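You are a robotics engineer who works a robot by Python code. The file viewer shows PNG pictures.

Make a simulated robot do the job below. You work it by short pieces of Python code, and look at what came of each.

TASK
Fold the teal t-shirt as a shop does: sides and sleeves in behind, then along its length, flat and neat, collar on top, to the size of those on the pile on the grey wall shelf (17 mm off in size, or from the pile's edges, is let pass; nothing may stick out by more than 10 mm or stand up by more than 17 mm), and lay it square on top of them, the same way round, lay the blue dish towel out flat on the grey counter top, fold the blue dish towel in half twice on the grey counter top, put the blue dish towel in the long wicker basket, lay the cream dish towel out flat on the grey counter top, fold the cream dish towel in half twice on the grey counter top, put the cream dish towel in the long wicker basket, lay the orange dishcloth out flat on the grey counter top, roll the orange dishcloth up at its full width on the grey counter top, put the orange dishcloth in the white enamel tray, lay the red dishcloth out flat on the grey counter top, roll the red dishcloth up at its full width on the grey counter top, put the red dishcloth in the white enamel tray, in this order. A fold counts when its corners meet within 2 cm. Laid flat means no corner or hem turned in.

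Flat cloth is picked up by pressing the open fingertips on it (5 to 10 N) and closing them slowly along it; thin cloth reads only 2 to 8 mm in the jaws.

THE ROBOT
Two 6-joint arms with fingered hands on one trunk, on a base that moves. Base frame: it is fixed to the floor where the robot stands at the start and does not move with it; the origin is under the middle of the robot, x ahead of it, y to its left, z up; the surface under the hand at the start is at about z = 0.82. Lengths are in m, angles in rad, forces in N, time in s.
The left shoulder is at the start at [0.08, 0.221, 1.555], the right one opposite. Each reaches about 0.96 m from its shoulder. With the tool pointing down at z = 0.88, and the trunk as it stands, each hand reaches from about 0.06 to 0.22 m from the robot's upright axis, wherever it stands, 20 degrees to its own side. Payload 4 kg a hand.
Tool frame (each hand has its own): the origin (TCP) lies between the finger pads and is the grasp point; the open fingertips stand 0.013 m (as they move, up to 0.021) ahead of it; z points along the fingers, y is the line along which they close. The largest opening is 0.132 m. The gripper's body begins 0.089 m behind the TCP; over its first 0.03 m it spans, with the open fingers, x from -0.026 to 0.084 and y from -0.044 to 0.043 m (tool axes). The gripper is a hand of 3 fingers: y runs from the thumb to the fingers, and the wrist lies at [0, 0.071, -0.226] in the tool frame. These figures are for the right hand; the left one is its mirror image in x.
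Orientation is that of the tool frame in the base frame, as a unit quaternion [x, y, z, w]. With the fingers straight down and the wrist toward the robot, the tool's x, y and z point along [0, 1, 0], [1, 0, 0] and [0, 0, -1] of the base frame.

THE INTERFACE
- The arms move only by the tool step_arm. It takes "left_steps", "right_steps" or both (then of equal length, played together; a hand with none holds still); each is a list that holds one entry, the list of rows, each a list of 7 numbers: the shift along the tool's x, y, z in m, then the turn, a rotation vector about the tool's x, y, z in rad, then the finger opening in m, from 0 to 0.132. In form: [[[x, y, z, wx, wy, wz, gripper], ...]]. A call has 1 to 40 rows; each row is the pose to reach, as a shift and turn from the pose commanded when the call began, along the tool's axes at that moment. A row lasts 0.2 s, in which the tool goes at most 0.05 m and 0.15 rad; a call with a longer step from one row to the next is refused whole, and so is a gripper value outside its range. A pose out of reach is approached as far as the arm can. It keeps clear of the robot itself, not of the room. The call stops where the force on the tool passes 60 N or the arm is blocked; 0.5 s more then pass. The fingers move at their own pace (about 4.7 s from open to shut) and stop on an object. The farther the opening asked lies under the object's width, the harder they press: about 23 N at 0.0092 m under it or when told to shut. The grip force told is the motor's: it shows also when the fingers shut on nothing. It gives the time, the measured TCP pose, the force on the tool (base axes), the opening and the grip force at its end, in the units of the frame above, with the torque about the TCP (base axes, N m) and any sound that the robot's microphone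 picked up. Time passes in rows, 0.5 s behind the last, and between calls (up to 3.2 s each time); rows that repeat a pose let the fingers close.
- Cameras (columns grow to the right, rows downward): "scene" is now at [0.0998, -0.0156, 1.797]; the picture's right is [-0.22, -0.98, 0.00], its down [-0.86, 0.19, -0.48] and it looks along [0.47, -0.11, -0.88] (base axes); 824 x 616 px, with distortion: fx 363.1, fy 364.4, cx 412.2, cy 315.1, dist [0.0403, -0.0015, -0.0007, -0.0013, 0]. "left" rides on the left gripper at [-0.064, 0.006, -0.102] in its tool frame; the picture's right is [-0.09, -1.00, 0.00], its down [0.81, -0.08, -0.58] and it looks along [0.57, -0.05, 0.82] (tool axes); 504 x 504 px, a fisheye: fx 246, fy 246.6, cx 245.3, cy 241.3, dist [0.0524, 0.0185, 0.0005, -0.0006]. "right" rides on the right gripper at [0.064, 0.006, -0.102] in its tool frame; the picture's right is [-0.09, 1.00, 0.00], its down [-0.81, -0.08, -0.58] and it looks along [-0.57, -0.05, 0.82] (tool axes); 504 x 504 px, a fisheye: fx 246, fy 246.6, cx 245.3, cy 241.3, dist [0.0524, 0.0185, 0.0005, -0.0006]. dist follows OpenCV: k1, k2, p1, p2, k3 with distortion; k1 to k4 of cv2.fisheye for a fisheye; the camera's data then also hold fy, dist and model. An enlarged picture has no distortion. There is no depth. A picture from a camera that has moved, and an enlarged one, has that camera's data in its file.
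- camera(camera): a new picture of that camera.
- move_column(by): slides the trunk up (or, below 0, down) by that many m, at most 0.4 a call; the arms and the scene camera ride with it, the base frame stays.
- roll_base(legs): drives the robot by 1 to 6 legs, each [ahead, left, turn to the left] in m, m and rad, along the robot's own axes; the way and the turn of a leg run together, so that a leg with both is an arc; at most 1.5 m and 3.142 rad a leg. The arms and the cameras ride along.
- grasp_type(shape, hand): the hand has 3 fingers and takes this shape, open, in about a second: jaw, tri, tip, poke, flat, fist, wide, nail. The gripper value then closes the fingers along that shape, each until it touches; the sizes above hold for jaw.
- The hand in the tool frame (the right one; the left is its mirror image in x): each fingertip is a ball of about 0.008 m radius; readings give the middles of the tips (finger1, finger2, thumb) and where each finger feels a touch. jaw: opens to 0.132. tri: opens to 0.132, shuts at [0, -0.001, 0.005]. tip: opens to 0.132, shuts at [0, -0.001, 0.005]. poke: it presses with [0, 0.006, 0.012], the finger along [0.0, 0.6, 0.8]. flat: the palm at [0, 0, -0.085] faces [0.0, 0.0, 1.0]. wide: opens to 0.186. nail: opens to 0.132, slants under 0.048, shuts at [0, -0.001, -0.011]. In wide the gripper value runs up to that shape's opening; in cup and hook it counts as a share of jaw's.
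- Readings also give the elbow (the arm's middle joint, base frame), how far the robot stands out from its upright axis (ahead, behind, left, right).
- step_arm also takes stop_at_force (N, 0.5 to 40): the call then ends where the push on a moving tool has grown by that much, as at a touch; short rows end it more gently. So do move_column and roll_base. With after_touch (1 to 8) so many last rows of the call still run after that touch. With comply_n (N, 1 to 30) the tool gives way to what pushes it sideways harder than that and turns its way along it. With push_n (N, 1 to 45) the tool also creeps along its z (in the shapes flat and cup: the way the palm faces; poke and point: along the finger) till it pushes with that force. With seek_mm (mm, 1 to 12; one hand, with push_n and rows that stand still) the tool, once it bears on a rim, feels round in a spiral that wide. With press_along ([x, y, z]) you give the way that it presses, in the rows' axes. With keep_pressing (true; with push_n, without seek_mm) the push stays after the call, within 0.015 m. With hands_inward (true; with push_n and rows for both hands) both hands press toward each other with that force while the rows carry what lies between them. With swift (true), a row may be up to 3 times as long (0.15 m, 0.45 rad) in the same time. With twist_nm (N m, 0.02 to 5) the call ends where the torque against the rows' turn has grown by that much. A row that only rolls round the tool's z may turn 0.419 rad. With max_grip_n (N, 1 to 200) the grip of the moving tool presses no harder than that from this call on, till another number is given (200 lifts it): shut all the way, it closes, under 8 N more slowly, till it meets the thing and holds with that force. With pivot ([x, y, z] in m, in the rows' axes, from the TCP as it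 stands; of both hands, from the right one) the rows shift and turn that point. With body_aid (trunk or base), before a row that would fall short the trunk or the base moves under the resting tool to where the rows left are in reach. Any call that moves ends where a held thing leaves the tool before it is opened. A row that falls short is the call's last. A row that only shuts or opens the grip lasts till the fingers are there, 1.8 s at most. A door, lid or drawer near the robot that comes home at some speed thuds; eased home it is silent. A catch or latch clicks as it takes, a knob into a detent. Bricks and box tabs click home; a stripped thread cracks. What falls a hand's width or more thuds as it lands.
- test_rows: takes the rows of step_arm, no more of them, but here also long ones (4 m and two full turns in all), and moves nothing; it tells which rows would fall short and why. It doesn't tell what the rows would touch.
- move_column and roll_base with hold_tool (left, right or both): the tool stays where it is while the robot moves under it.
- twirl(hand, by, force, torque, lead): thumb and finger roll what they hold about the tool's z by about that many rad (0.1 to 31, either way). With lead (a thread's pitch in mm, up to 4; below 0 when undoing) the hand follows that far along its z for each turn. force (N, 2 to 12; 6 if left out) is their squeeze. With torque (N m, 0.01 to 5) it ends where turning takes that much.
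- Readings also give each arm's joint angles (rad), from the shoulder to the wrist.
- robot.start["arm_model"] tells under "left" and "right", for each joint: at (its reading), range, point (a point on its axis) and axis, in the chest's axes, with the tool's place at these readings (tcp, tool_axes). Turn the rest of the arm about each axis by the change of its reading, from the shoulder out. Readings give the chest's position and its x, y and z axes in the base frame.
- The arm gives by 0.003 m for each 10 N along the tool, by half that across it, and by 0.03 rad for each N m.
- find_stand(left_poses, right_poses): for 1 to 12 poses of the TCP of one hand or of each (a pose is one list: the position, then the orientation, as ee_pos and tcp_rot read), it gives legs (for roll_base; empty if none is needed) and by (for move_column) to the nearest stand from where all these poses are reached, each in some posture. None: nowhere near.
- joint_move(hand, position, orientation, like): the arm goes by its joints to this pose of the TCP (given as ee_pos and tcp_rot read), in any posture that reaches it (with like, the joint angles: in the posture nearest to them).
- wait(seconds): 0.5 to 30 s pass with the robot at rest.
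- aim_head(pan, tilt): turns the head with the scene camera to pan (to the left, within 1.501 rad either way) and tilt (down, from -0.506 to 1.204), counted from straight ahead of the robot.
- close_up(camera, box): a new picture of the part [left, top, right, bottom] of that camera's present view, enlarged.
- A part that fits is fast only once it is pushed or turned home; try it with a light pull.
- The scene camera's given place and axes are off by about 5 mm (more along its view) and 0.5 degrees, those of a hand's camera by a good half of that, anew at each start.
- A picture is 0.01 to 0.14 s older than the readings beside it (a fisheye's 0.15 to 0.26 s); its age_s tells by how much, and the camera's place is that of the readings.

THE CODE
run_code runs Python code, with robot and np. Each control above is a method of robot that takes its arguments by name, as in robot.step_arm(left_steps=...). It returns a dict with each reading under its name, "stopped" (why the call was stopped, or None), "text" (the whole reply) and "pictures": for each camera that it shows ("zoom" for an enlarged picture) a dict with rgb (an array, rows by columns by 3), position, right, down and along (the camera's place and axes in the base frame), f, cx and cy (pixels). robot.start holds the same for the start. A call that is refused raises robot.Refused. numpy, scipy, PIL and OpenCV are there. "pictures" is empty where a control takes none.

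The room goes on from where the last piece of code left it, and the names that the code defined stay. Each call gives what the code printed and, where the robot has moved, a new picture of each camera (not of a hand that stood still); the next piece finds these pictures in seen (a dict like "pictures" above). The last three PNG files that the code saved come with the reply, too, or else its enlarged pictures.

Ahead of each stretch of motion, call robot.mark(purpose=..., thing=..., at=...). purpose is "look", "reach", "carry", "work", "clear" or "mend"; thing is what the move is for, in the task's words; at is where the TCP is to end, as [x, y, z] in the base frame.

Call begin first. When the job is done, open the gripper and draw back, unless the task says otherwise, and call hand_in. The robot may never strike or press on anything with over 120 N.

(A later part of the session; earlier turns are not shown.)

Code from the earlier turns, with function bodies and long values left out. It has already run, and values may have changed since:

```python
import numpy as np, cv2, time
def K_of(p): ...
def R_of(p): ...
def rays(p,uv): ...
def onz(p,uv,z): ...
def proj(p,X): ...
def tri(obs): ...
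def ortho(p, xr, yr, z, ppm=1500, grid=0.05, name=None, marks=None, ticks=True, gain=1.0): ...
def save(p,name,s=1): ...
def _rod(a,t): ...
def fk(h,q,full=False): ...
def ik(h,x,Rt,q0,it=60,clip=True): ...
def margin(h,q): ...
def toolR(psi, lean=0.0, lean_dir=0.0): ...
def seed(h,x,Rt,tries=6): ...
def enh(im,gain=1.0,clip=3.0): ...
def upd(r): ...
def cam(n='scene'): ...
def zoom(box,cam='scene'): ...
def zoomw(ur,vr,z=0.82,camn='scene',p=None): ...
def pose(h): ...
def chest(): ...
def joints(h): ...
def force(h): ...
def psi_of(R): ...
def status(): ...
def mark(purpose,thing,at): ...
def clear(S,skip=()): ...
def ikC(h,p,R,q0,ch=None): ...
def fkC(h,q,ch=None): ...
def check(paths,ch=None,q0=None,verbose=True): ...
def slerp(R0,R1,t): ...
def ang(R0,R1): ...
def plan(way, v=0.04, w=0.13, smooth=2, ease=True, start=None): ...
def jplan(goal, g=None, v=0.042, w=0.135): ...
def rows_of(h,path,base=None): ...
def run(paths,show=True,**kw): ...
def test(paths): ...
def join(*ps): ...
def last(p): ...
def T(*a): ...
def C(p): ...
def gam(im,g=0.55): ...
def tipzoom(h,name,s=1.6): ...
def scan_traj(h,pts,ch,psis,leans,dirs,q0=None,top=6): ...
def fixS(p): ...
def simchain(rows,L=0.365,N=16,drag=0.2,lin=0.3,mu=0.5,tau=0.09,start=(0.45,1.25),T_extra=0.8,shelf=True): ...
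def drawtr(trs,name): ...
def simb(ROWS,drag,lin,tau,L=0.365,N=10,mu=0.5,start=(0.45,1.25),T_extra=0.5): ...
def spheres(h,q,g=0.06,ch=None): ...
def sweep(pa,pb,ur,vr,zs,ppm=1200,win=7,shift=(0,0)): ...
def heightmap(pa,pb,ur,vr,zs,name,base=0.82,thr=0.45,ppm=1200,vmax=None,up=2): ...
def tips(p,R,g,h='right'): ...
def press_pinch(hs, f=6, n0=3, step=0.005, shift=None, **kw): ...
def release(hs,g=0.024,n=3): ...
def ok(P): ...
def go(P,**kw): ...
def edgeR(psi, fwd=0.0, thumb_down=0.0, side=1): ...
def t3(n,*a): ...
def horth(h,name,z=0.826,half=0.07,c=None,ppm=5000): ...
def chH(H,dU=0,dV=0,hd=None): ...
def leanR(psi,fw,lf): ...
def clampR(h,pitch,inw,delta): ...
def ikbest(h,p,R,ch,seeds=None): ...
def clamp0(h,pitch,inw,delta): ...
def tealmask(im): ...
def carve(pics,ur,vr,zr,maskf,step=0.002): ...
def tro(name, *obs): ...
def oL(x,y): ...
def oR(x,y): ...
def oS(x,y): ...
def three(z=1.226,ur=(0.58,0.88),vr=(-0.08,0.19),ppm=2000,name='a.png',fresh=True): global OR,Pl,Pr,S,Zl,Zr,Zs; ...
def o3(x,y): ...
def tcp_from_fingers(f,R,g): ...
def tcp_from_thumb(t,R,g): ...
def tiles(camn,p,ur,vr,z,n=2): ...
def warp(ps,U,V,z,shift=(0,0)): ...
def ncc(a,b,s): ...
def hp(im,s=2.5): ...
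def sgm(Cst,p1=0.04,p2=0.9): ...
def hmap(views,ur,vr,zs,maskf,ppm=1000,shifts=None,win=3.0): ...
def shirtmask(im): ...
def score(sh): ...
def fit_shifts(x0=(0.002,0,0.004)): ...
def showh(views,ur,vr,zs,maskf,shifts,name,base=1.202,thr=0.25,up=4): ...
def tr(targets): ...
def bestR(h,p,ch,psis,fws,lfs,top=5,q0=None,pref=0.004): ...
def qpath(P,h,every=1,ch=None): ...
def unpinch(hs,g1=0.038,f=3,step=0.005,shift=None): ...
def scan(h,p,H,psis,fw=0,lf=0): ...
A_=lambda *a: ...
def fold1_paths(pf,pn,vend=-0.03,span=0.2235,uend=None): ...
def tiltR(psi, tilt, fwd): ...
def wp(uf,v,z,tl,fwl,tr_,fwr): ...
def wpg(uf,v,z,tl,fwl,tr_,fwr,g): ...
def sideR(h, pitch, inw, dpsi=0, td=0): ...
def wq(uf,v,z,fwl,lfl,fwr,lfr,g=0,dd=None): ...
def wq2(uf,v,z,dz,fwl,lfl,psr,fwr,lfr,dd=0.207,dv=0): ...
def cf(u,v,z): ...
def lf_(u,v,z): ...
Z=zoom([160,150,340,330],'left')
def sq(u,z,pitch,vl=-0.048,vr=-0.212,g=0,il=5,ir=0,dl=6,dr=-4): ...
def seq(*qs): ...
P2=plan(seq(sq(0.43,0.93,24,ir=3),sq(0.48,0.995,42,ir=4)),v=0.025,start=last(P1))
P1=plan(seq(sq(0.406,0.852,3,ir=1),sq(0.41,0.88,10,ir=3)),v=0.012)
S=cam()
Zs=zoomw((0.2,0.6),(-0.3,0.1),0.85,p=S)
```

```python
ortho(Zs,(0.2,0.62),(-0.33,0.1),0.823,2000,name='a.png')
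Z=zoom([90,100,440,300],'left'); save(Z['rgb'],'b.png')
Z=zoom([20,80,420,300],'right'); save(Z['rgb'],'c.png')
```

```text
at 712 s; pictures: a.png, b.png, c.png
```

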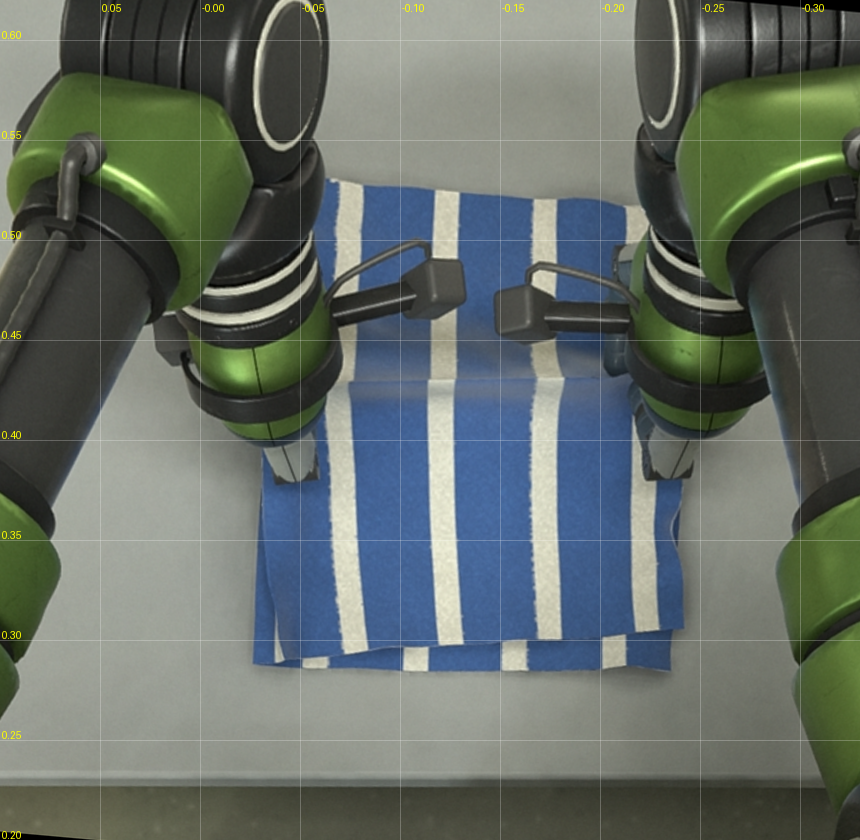

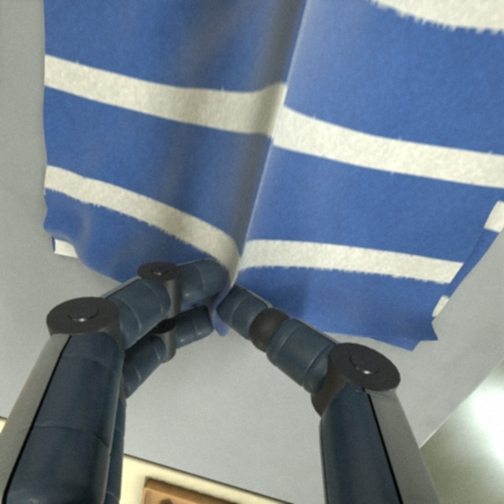

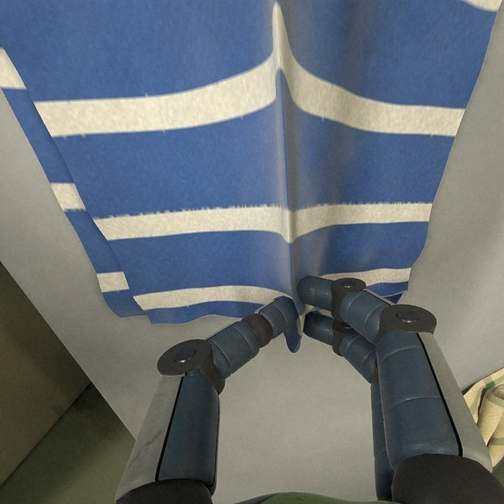

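```python
P2=plan(seq(sq(0.425,0.93,23,ir=4),sq(0.475,0.992,42,ir=4)),v=0.022)
check(P2); print(ok(P2)); run(P2)
S=cam(); Zs=zoomw((0.3,0.6),(-0.3,0.05),0.9,p=S); save(Zs['rgb'],'a.png')
```

```text
chk left n 9 err 0.0001 [] jmargin 0.23 dq 0.11 clear 0.067 tknuckle/counter@0 q [-0.39 -0.06  1.73  0.1  -1.57  0.51]
 chk right n 9 err 0.0001 [] jmargin 0.13 dq 0.12 clear 0.068 tknuckle/counter@0 q [-0.29 -0.04  1.72  0.   -1.64  0.1 ]
 arms apart 0.006 cam/cam@0
True
left [ 0.4749 -0.0478  0.9925] psi 8 z [ 0.68 -0.09 -0.73] F [ 0.1 -1.5  0.1] w 0.005 g 8.8 q [-0.39 -0.07  1.74  0.1  -1.57  0.51]
right [ 0.4747 -0.2124  0.9925] psi 6 z [ 0.67  0.07 -0.74] F [-0.1  2.7 -1.1] w 0.008 g 8.9 q [-0.29 -0.05  1.73 -0.   -1.64  0.1 ]
chest [-0.0397 -0.068   1.5843] hd -5.1 t 714.2 stopped None
at 715 s; pictures: scene, right, left, a.png
```

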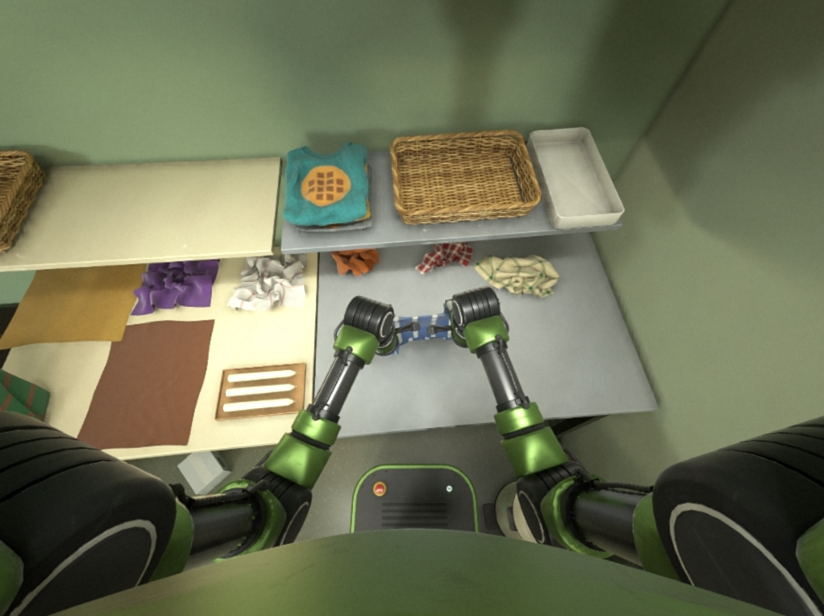

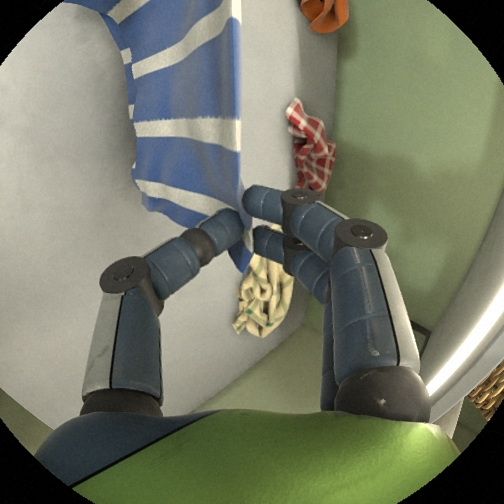

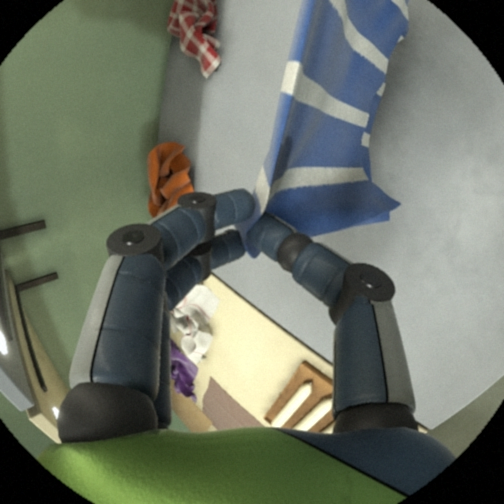

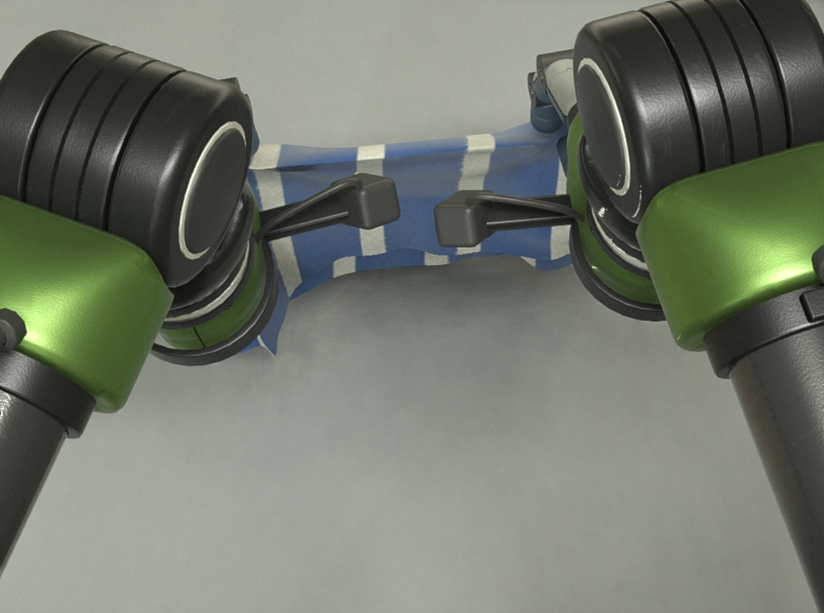

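```python
Lp=cam('left'); Rp=cam('right')
t3('nl',(Lp,(400,205),1),(Zs,(275,355),1))
ZL=zoom([280,0,440,260],'left'); save(ZL['rgb'],'b.png')
ZR=zoom([80,0,260,280],'right'); save(ZR['rgb'],'c.png')
```

```text
nl [ 0.4226 -0.0677  0.8816] 0.0009
at 716 s; pictures: b.png, c.png
```

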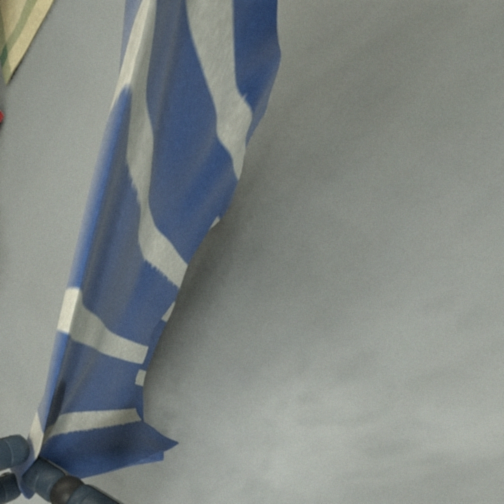

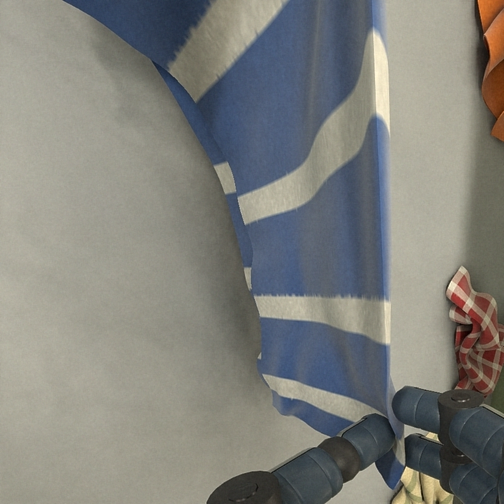

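```python
def sqv(u,z,pitch,dv=0,**k): return sq(u,z,pitch,vl=-0.048+dv,vr=-0.2125+dv,ir=4,**k)
mark('work','blue dish towel',(0.41,-0.15,0.915))
P=plan(seq(sqv(0.505,0.992,44,0.008),sqv(0.495,0.978,44,0.008),sqv(0.455,0.948,45,0.0),sqv(0.415,0.918,46,-0.022)),v=[0.015,0.02,0.03,0.028],smooth=1)
check(P); print(ok(P)); print(np.round([p[0] for p in P['left']],3)); run(P)
S=cam(); Zs=zoomw((0.3,0.6),(-0.3,0.05),0.86,p=S); save(Zs['rgb'],'a.png')
```

```text
chk left n 8 err 0.0000 [] jmargin 0.45 dq 0.06 clear 0.068 tknuckle/counter@7 q [-0.57 -0.17  1.6   0.04 -1.26  0.67]
 chk right n 8 err 0.0000 [] jmargin 0.38 dq 0.06 clear 0.068 tknuckle/counter@7 q [-0.26 -0.22  1.65 -0.01 -1.33  0.07]
 arms apart 0.007 cam/cam@7
True
[[ 0.481 -0.046  0.992]
 [ 0.495 -0.043  0.992]
 [ 0.501 -0.04   0.987]
 [ 0.487 -0.042  0.972]
 [ 0.464 -0.046  0.955]
 [ 0.444 -0.054  0.939]
 [ 0.424 -0.065  0.925]
 [ 0.415 -0.07   0.918]]
left [ 0.4144 -0.0698  0.9173] psi 9 z [ 0.73 -0.08 -0.68] F [-0.2 -1.2  0.5] w 0.005 g 8.8 q [-0.58 -0.17  1.6   0.03 -1.26  0.68]
right [ 0.4158 -0.2339  0.9181] psi 6 z [ 0.72  0.07 -0.7 ] F [-0.2  1.5 -0.4] w 0.008 g 9.2 q [-0.26 -0.22  1.66 -0.01 -1.33  0.08]
chest [-0.0403 -0.068   1.5843] hd -5.1 t 717.9 stopped None
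at 718 s; pictures: scene, right, left, a.png
```

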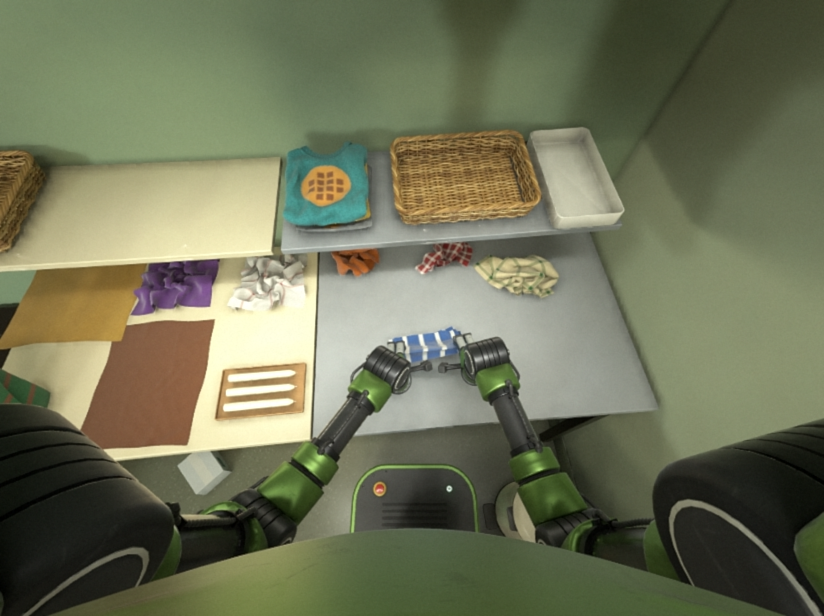

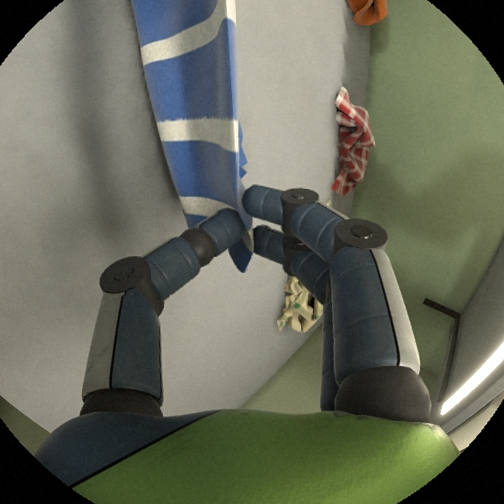

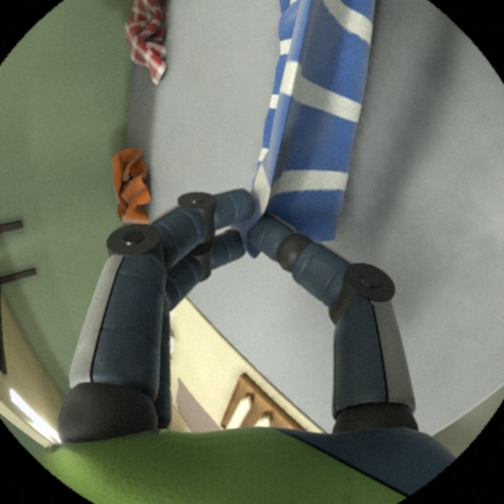

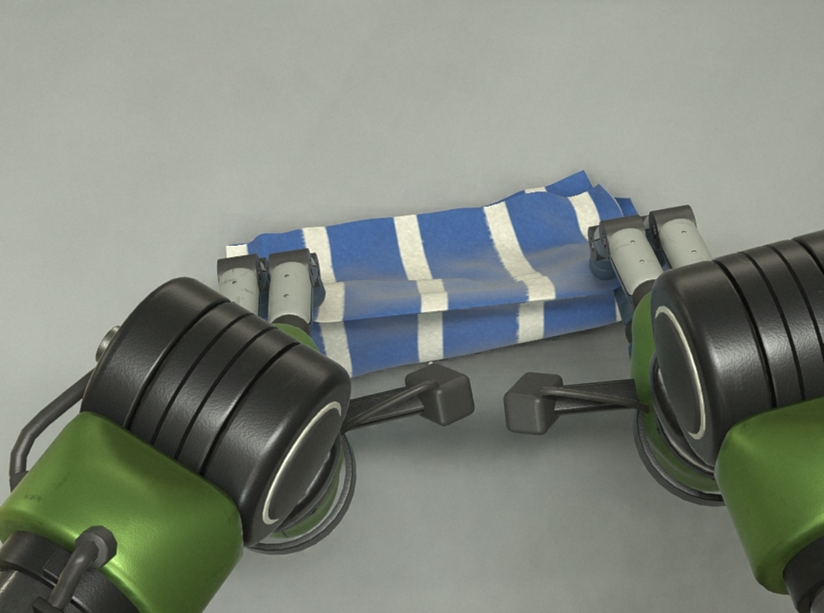

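```python
Z=zoomw((0.43,0.54),(-0.28,-0.16),0.826,p=S); ortho(Z,(0.42,0.54),(-0.28,-0.16),0.826,6000,name='a.png',gain=1.3)
ortho(Zs,(0.3,0.56),(-0.3,0.02),0.826,2500,name='b.png')
```

```text
at 718 s; pictures: a.png, b.png
```

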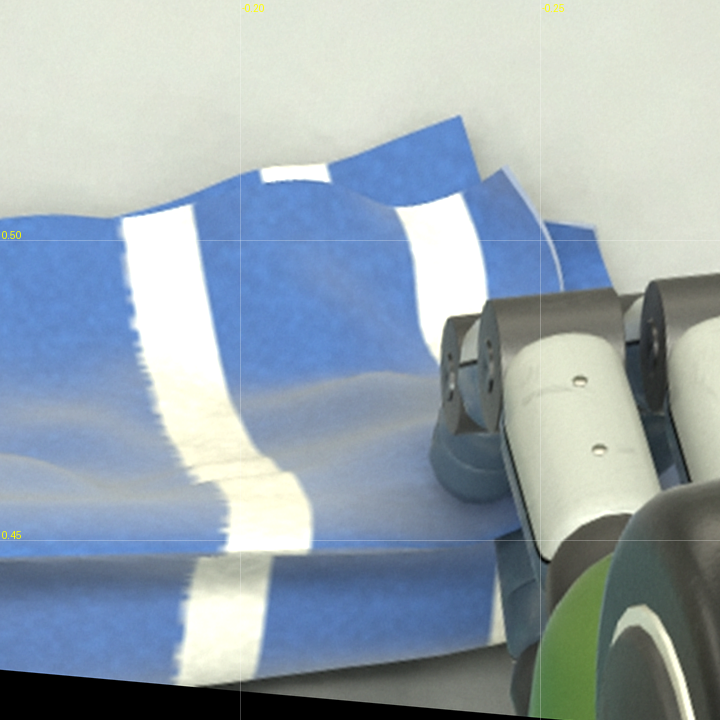

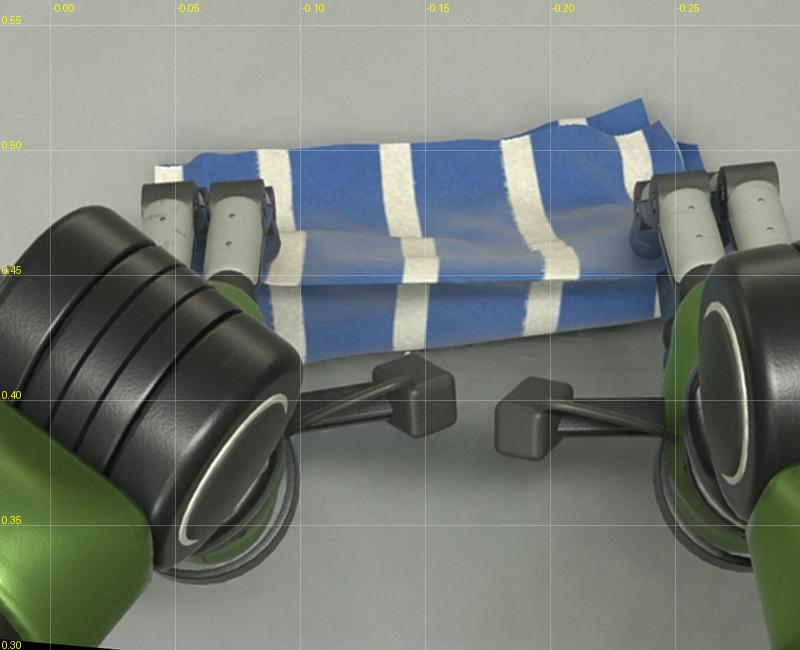

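```python
mark('mend','blue dish towel',(0.49,-0.12,0.952))
P=plan(seq(sqv(0.455,0.942,45,-0.008),sqv(0.49,0.952,44,0.012)),v=0.014,smooth=1)
check(P); print(ok(P)); run(P)
S=cam(); Zs=zoomw((0.35,0.6),(-0.3,0.05),0.86,p=S); save(Zs['rgb'],'a.png')
```

```text
chk left n 8 err 0.0001 [] jmargin 0.59 dq 0.03 clear 0.070 tknuckle/counter@0 q [-0.35 -0.05  1.59  0.09 -1.41  0.46]
 chk right n 8 err 0.0001 [] jmargin 0.53 dq 0.03 clear 0.071 tknuckle/counter@0 q [-0.31 -0.01  1.55 -0.01 -1.47  0.12]
 arms apart 0.006 cam/cam@0
True
left [ 0.4908 -0.0362  0.9523] psi 8 z [ 0.7  -0.09 -0.71] F [-0.4 -1.4 -0.1] w 0.005 g 8.6 q [-0.36 -0.06  1.6   0.09 -1.41  0.46]
right [ 0.4891 -0.201   0.9517] psi 5 z [ 0.7   0.07 -0.71] F [-0.1  1.8 -1. ] w 0.008 g 8.3 q [-0.31 -0.02  1.57 -0.   -1.47  0.13]
chest [-0.039  -0.0678  1.5843] hd -5.1 t 720.1 stopped None
at 720 s; pictures: scene, right, left, a.png
```

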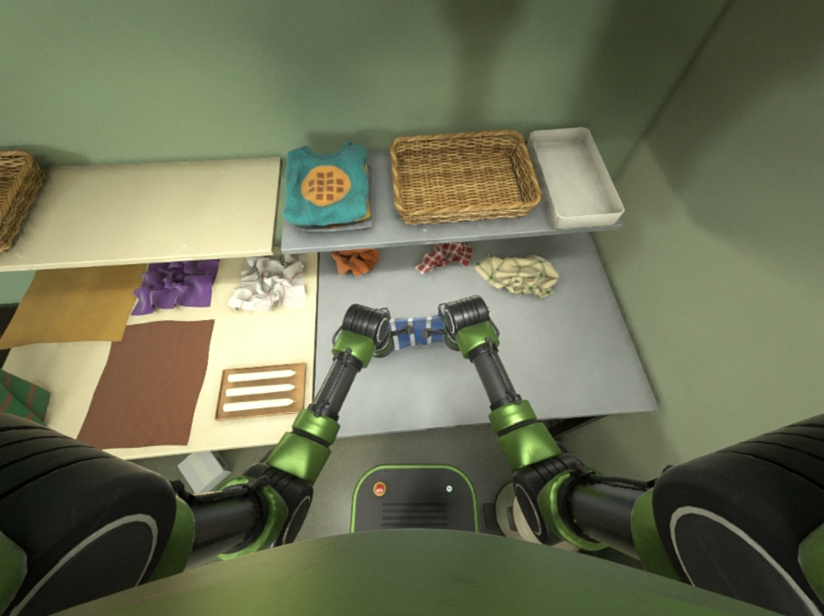

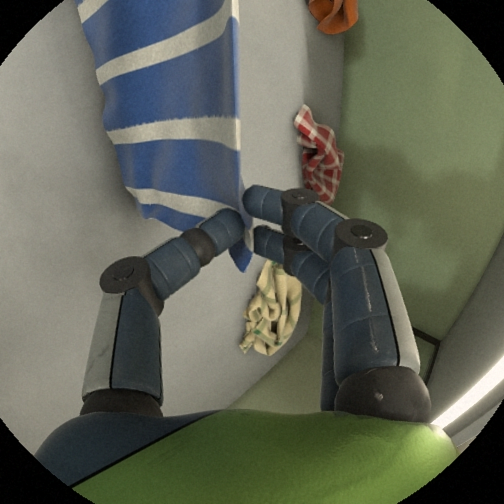

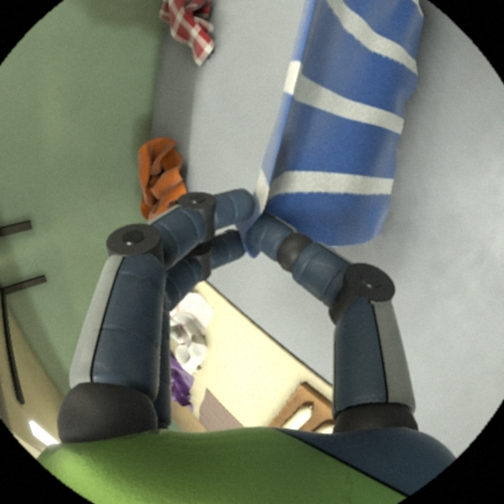

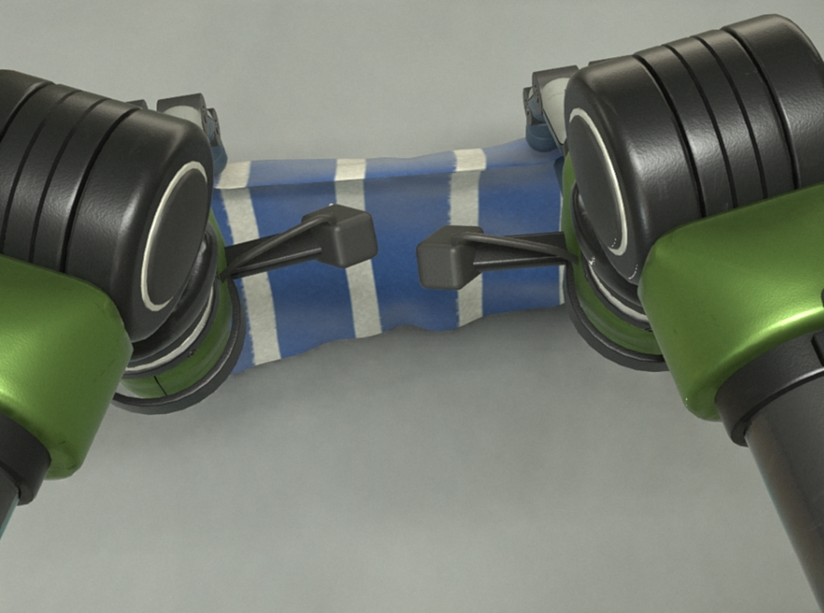

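```python
P=plan(seq(sqv(0.484,0.936,44,0.012),sqv(0.425,0.895,46,0.004)),v=[0.008,0.016],smooth=1)
check(P); print(ok(P)); run(P)
S=cam(); Zs=zoomw((0.35,0.6),(-0.3,0.05),0.84,p=S); ortho(Zs,(0.35,0.58),(-0.3,0.02),0.826,2500,name='b.png')
Z=zoomw((0.44,0.55),(-0.28,-0.16),0.826,p=S); ortho(Z,(0.43,0.55),(-0.28,-0.16),0.826,6000,name='a.png',gain=1.2)
```

```text
chk left n 8 err 0.0001 [] jmargin 0.61 dq 0.04 clear 0.045 tknuckle/counter@7 q [-0.48 -0.17  1.53  0.05 -1.19  0.57]
 chk right n 8 err 0.0001 [] jmargin 0.55 dq 0.04 clear 0.045 tknuckle/counter@7 q [-0.34 -0.16  1.53 -0.02 -1.26  0.15]
 arms apart 0.007 cam/cam@3
True
left [ 0.4247 -0.0438  0.895 ] psi 9 z [ 0.72 -0.08 -0.69] F [-0.2 -1.8  0.7] w 0.005 g 8.9 q [-0.48 -0.17  1.54  0.06 -1.2   0.57]
right [ 0.4254 -0.2089  0.8955] psi 6 z [ 0.71  0.06 -0.7 ] F [ 1.   2.4 -1.1] w 0.008 g 8.9 q [-0.35 -0.16  1.54 -0.02 -1.27  0.16]
chest [-0.0402 -0.0679  1.5843] hd -5.1 t 722.6 stopped None
at 723 s; pictures: scene, right, left, b.png, a.png
```

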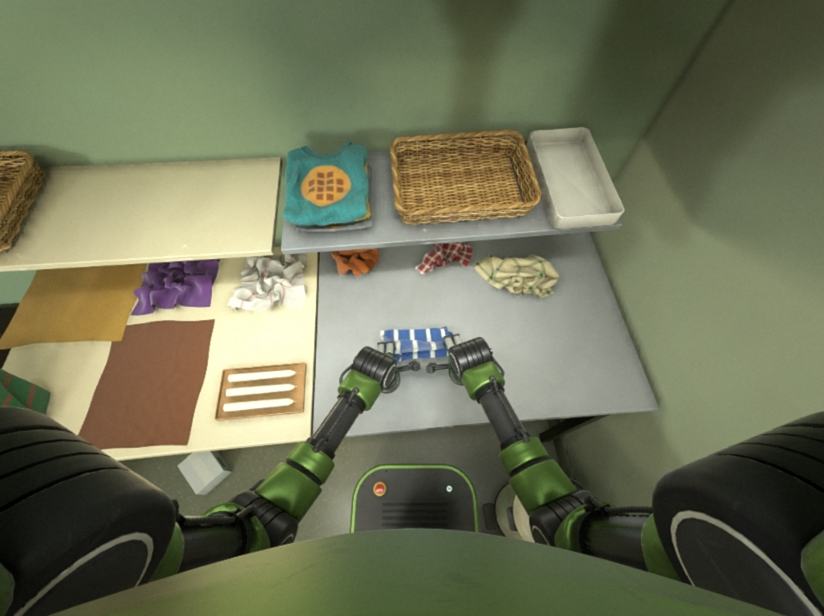

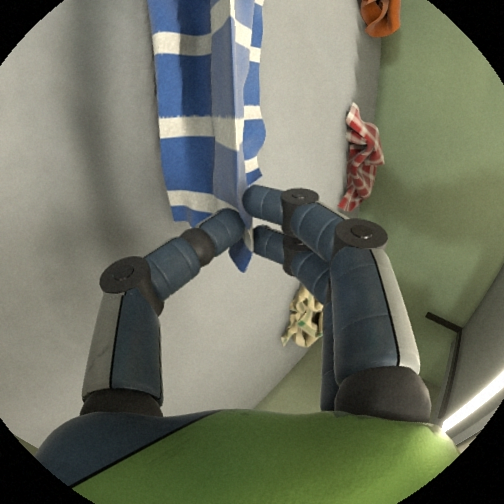

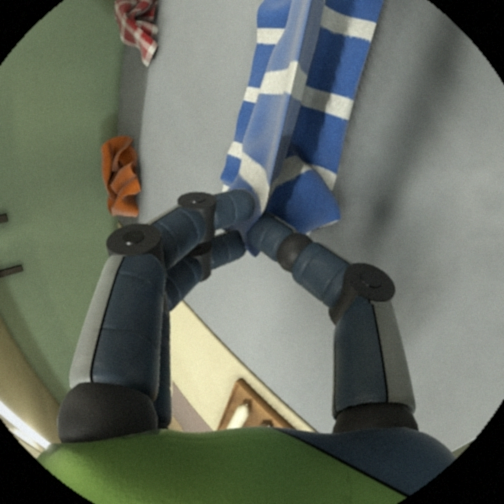

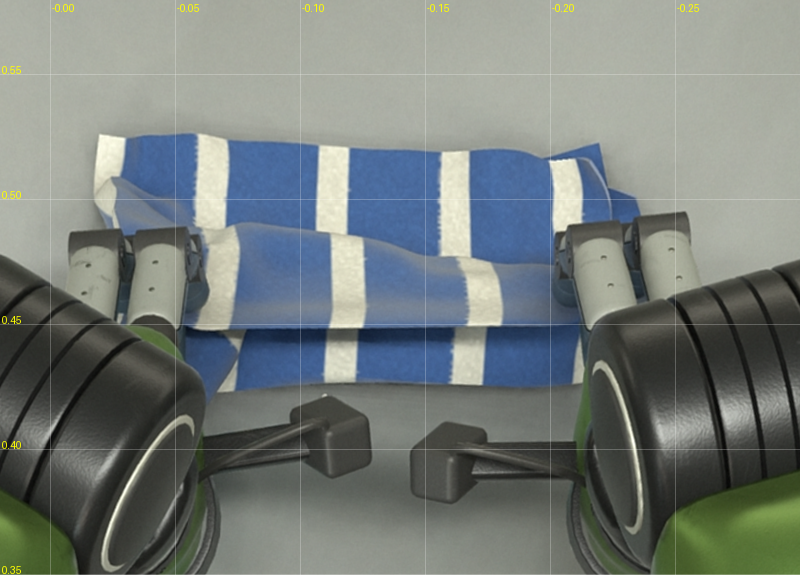

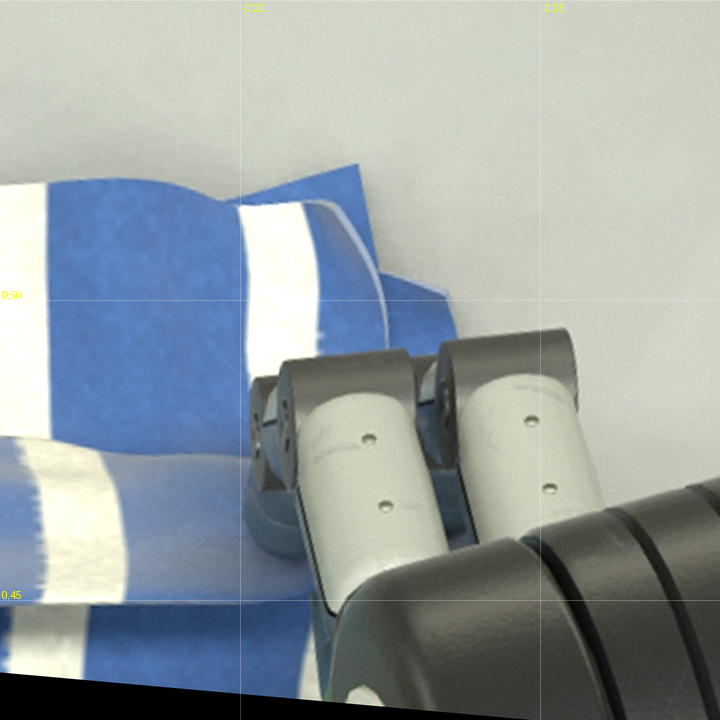

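```python
Z=zoomw((0.48,0.53),(-0.25,-0.19),0.826,p=S); ortho(Z,(0.475,0.535),(-0.25,-0.17),0.826,11000,name='a.png',gain=1.4)
ZR=zoom([200,80,300,220],'right'); save(ZR['rgb'],'b.png')
ZL=zoom([190,0,400,260],'left'); save(ZL['rgb'],'c.png')
```

```text
at 723 s; pictures: a.png, b.png, c.png
```

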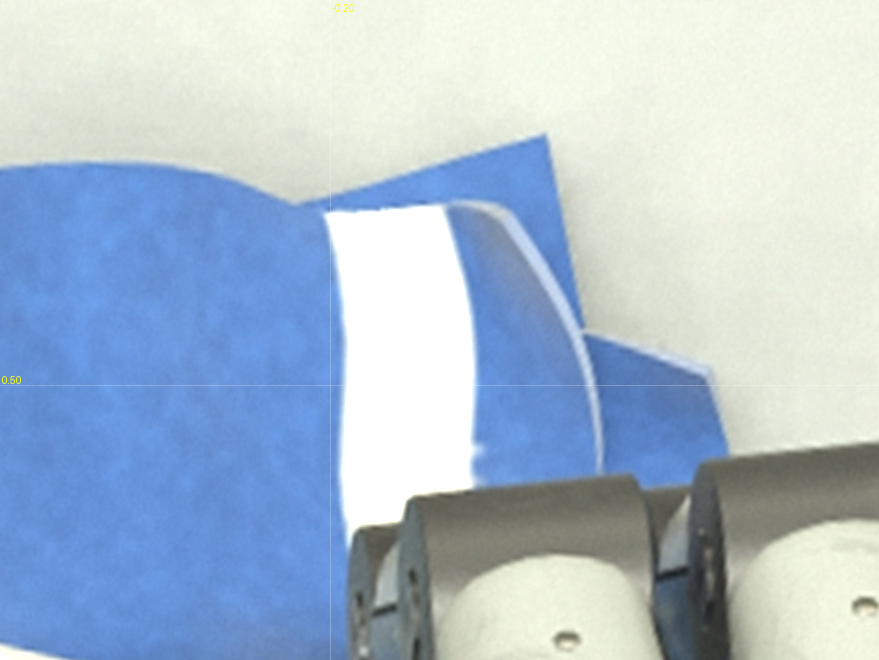

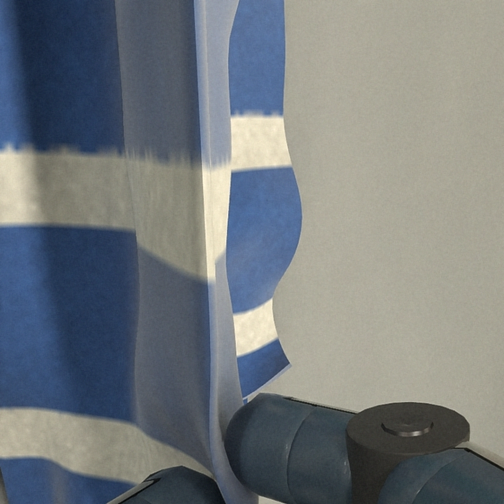

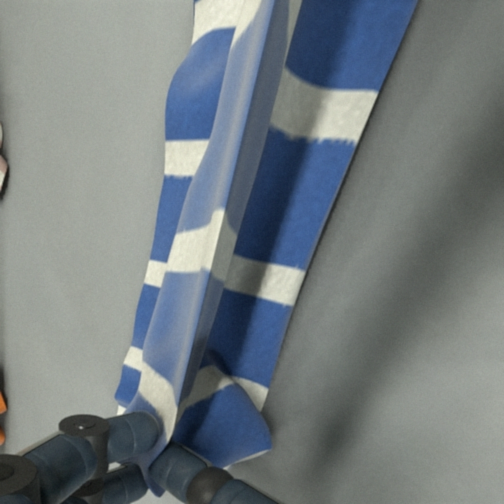

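```python
mark('work','blue dish towel',(0.35,-0.13,0.85))
P=plan(seq(sqv(0.385,0.872,46,0.002),sqv(0.352,0.85,44,0.002)),v=0.014,smooth=1)
check(P); print(ok(P)); run(P)
S=cam(); Zs=zoomw((0.3,0.58),(-0.3,0.05),0.84,p=S); ortho(Zs,(0.3,0.56),(-0.3,0.02),0.826,2500,name='b.png')
Z=zoomw((0.43,0.55),(-0.28,-0.16),0.826,p=S); ortho(Z,(0.42,0.54),(-0.28,-0.16),0.826,6000,name='a.png',gain=1.2)
```

```text
chk left n 8 err 0.0001 [] jmargin 0.82 dq 0.03 clear 0.002 tknuckle/counter@7 q [-0.63 -0.25  1.47  0.05 -1.07  0.72]
 chk right n 8 err 0.0000 [] jmargin 0.75 dq 0.02 clear 0.002 tknuckle/counter@7 q [-0.4  -0.28  1.5  -0.01 -1.15  0.21]
 arms apart 0.007 cam/cam@0
True
left [ 0.3515 -0.0465  0.8494] psi 9 z [ 0.7  -0.09 -0.7 ] F [-0.  -0.8  0.5] w 0.005 g 9.0 q [-0.64 -0.26  1.48  0.05 -1.06  0.73]
right [ 0.3514 -0.2103  0.8499] psi 6 z [ 0.69  0.08 -0.72] F [0.8 1.1 0. ] w 0.008 g 9.2 q [-0.4  -0.29  1.51 -0.01 -1.14  0.21]
chest [-0.0408 -0.0679  1.5843] hd -5.1 t 725.1 stopped None
at 725 s; pictures: scene, right, left, b.png, a.png
```

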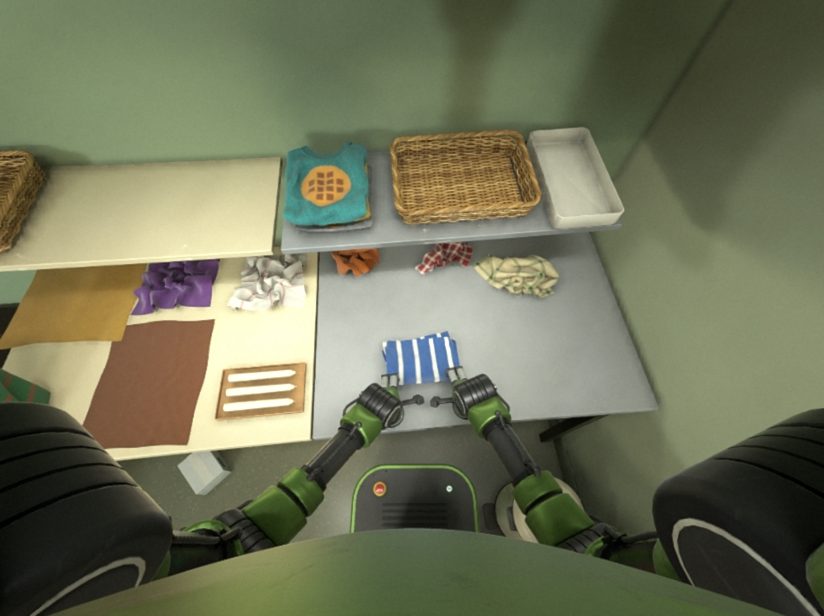

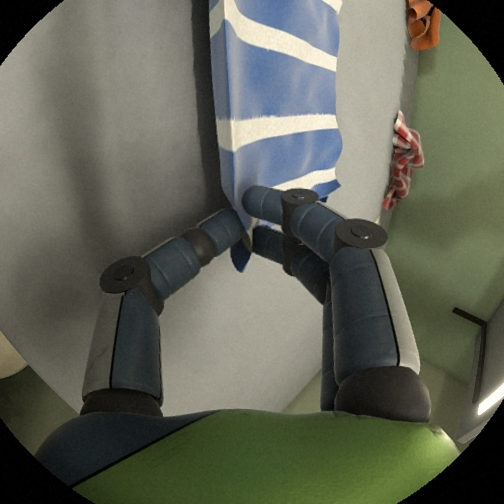

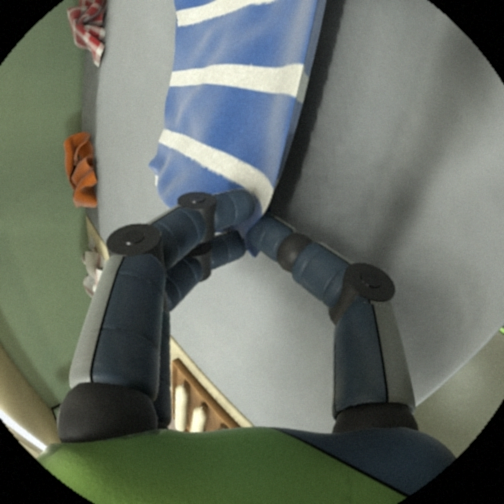

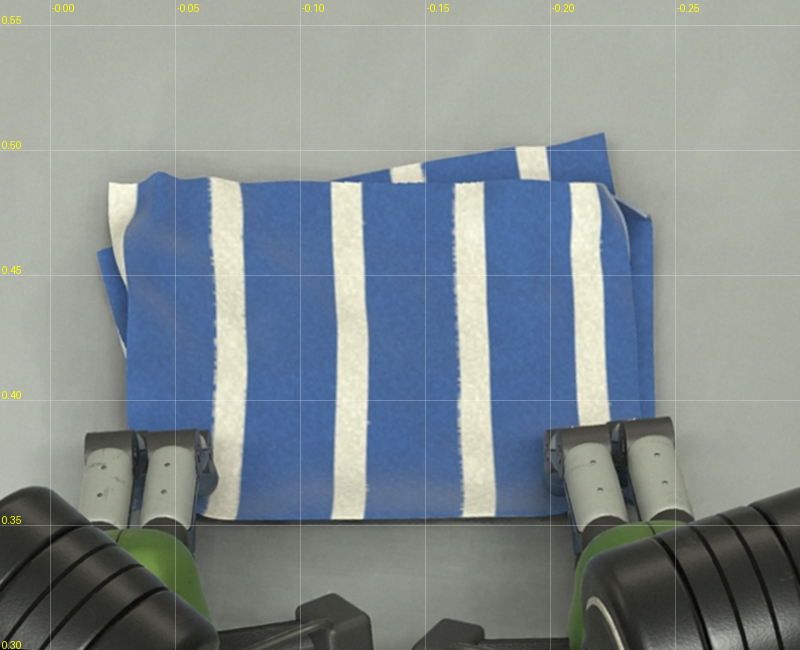

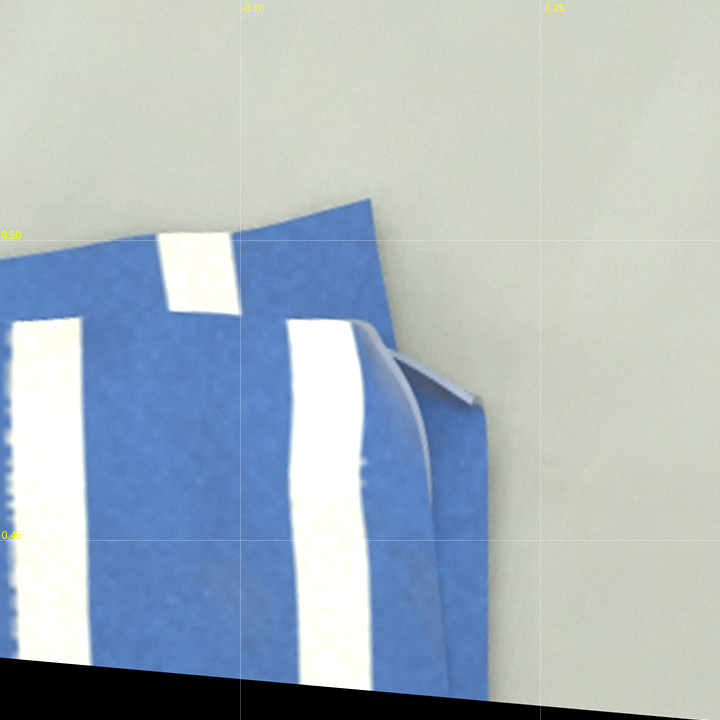

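```python
mark('mend','blue dish towel',(0.322,-0.046,0.852))
RL2=_rod(np.array([0,0,1.]),np.radians(5))@sideR('left',43,5,6,0.8)
P=plan({'left':[((0.322,-0.047,0.852),RL2,0)]},v=0.008)
check(P); print(ok(P)); run(P)
S=cam(); Zs=zoomw((0.3,0.58),(-0.3,0.05),0.84,p=S); ortho(Zs,(0.3,0.56),(-0.3,0.02),0.826,2500,name='b.png')
```

```text
chk left n 6 err 0.0001 [] jmargin 0.86 dq 0.05 clear 0.001 tknuckle/counter@0 q [-0.74 -0.29  1.51  0.04 -1.08  0.92]
 arms apart 0.003 cam/cam@4
True
left [ 0.3231 -0.0469  0.8529] psi 13 z [ 0.7  -0.03 -0.72] F [ 0.7 -2.2  0.6] w 0.005 g 9.5 q [-0.74 -0.3   1.52  0.03 -1.08  0.92]
right [ 0.3513 -0.21    0.8501] psi 6 z [ 0.69  0.08 -0.72] F [0.4 2.1 0. ] w 0.008 g 9.0 q [-0.4  -0.29  1.51 -0.01 -1.14  0.21]
chest [-0.041  -0.0679  1.5843] hd -5.1 t 726.6 stopped None
at 727 s; pictures: scene, left, b.png
```

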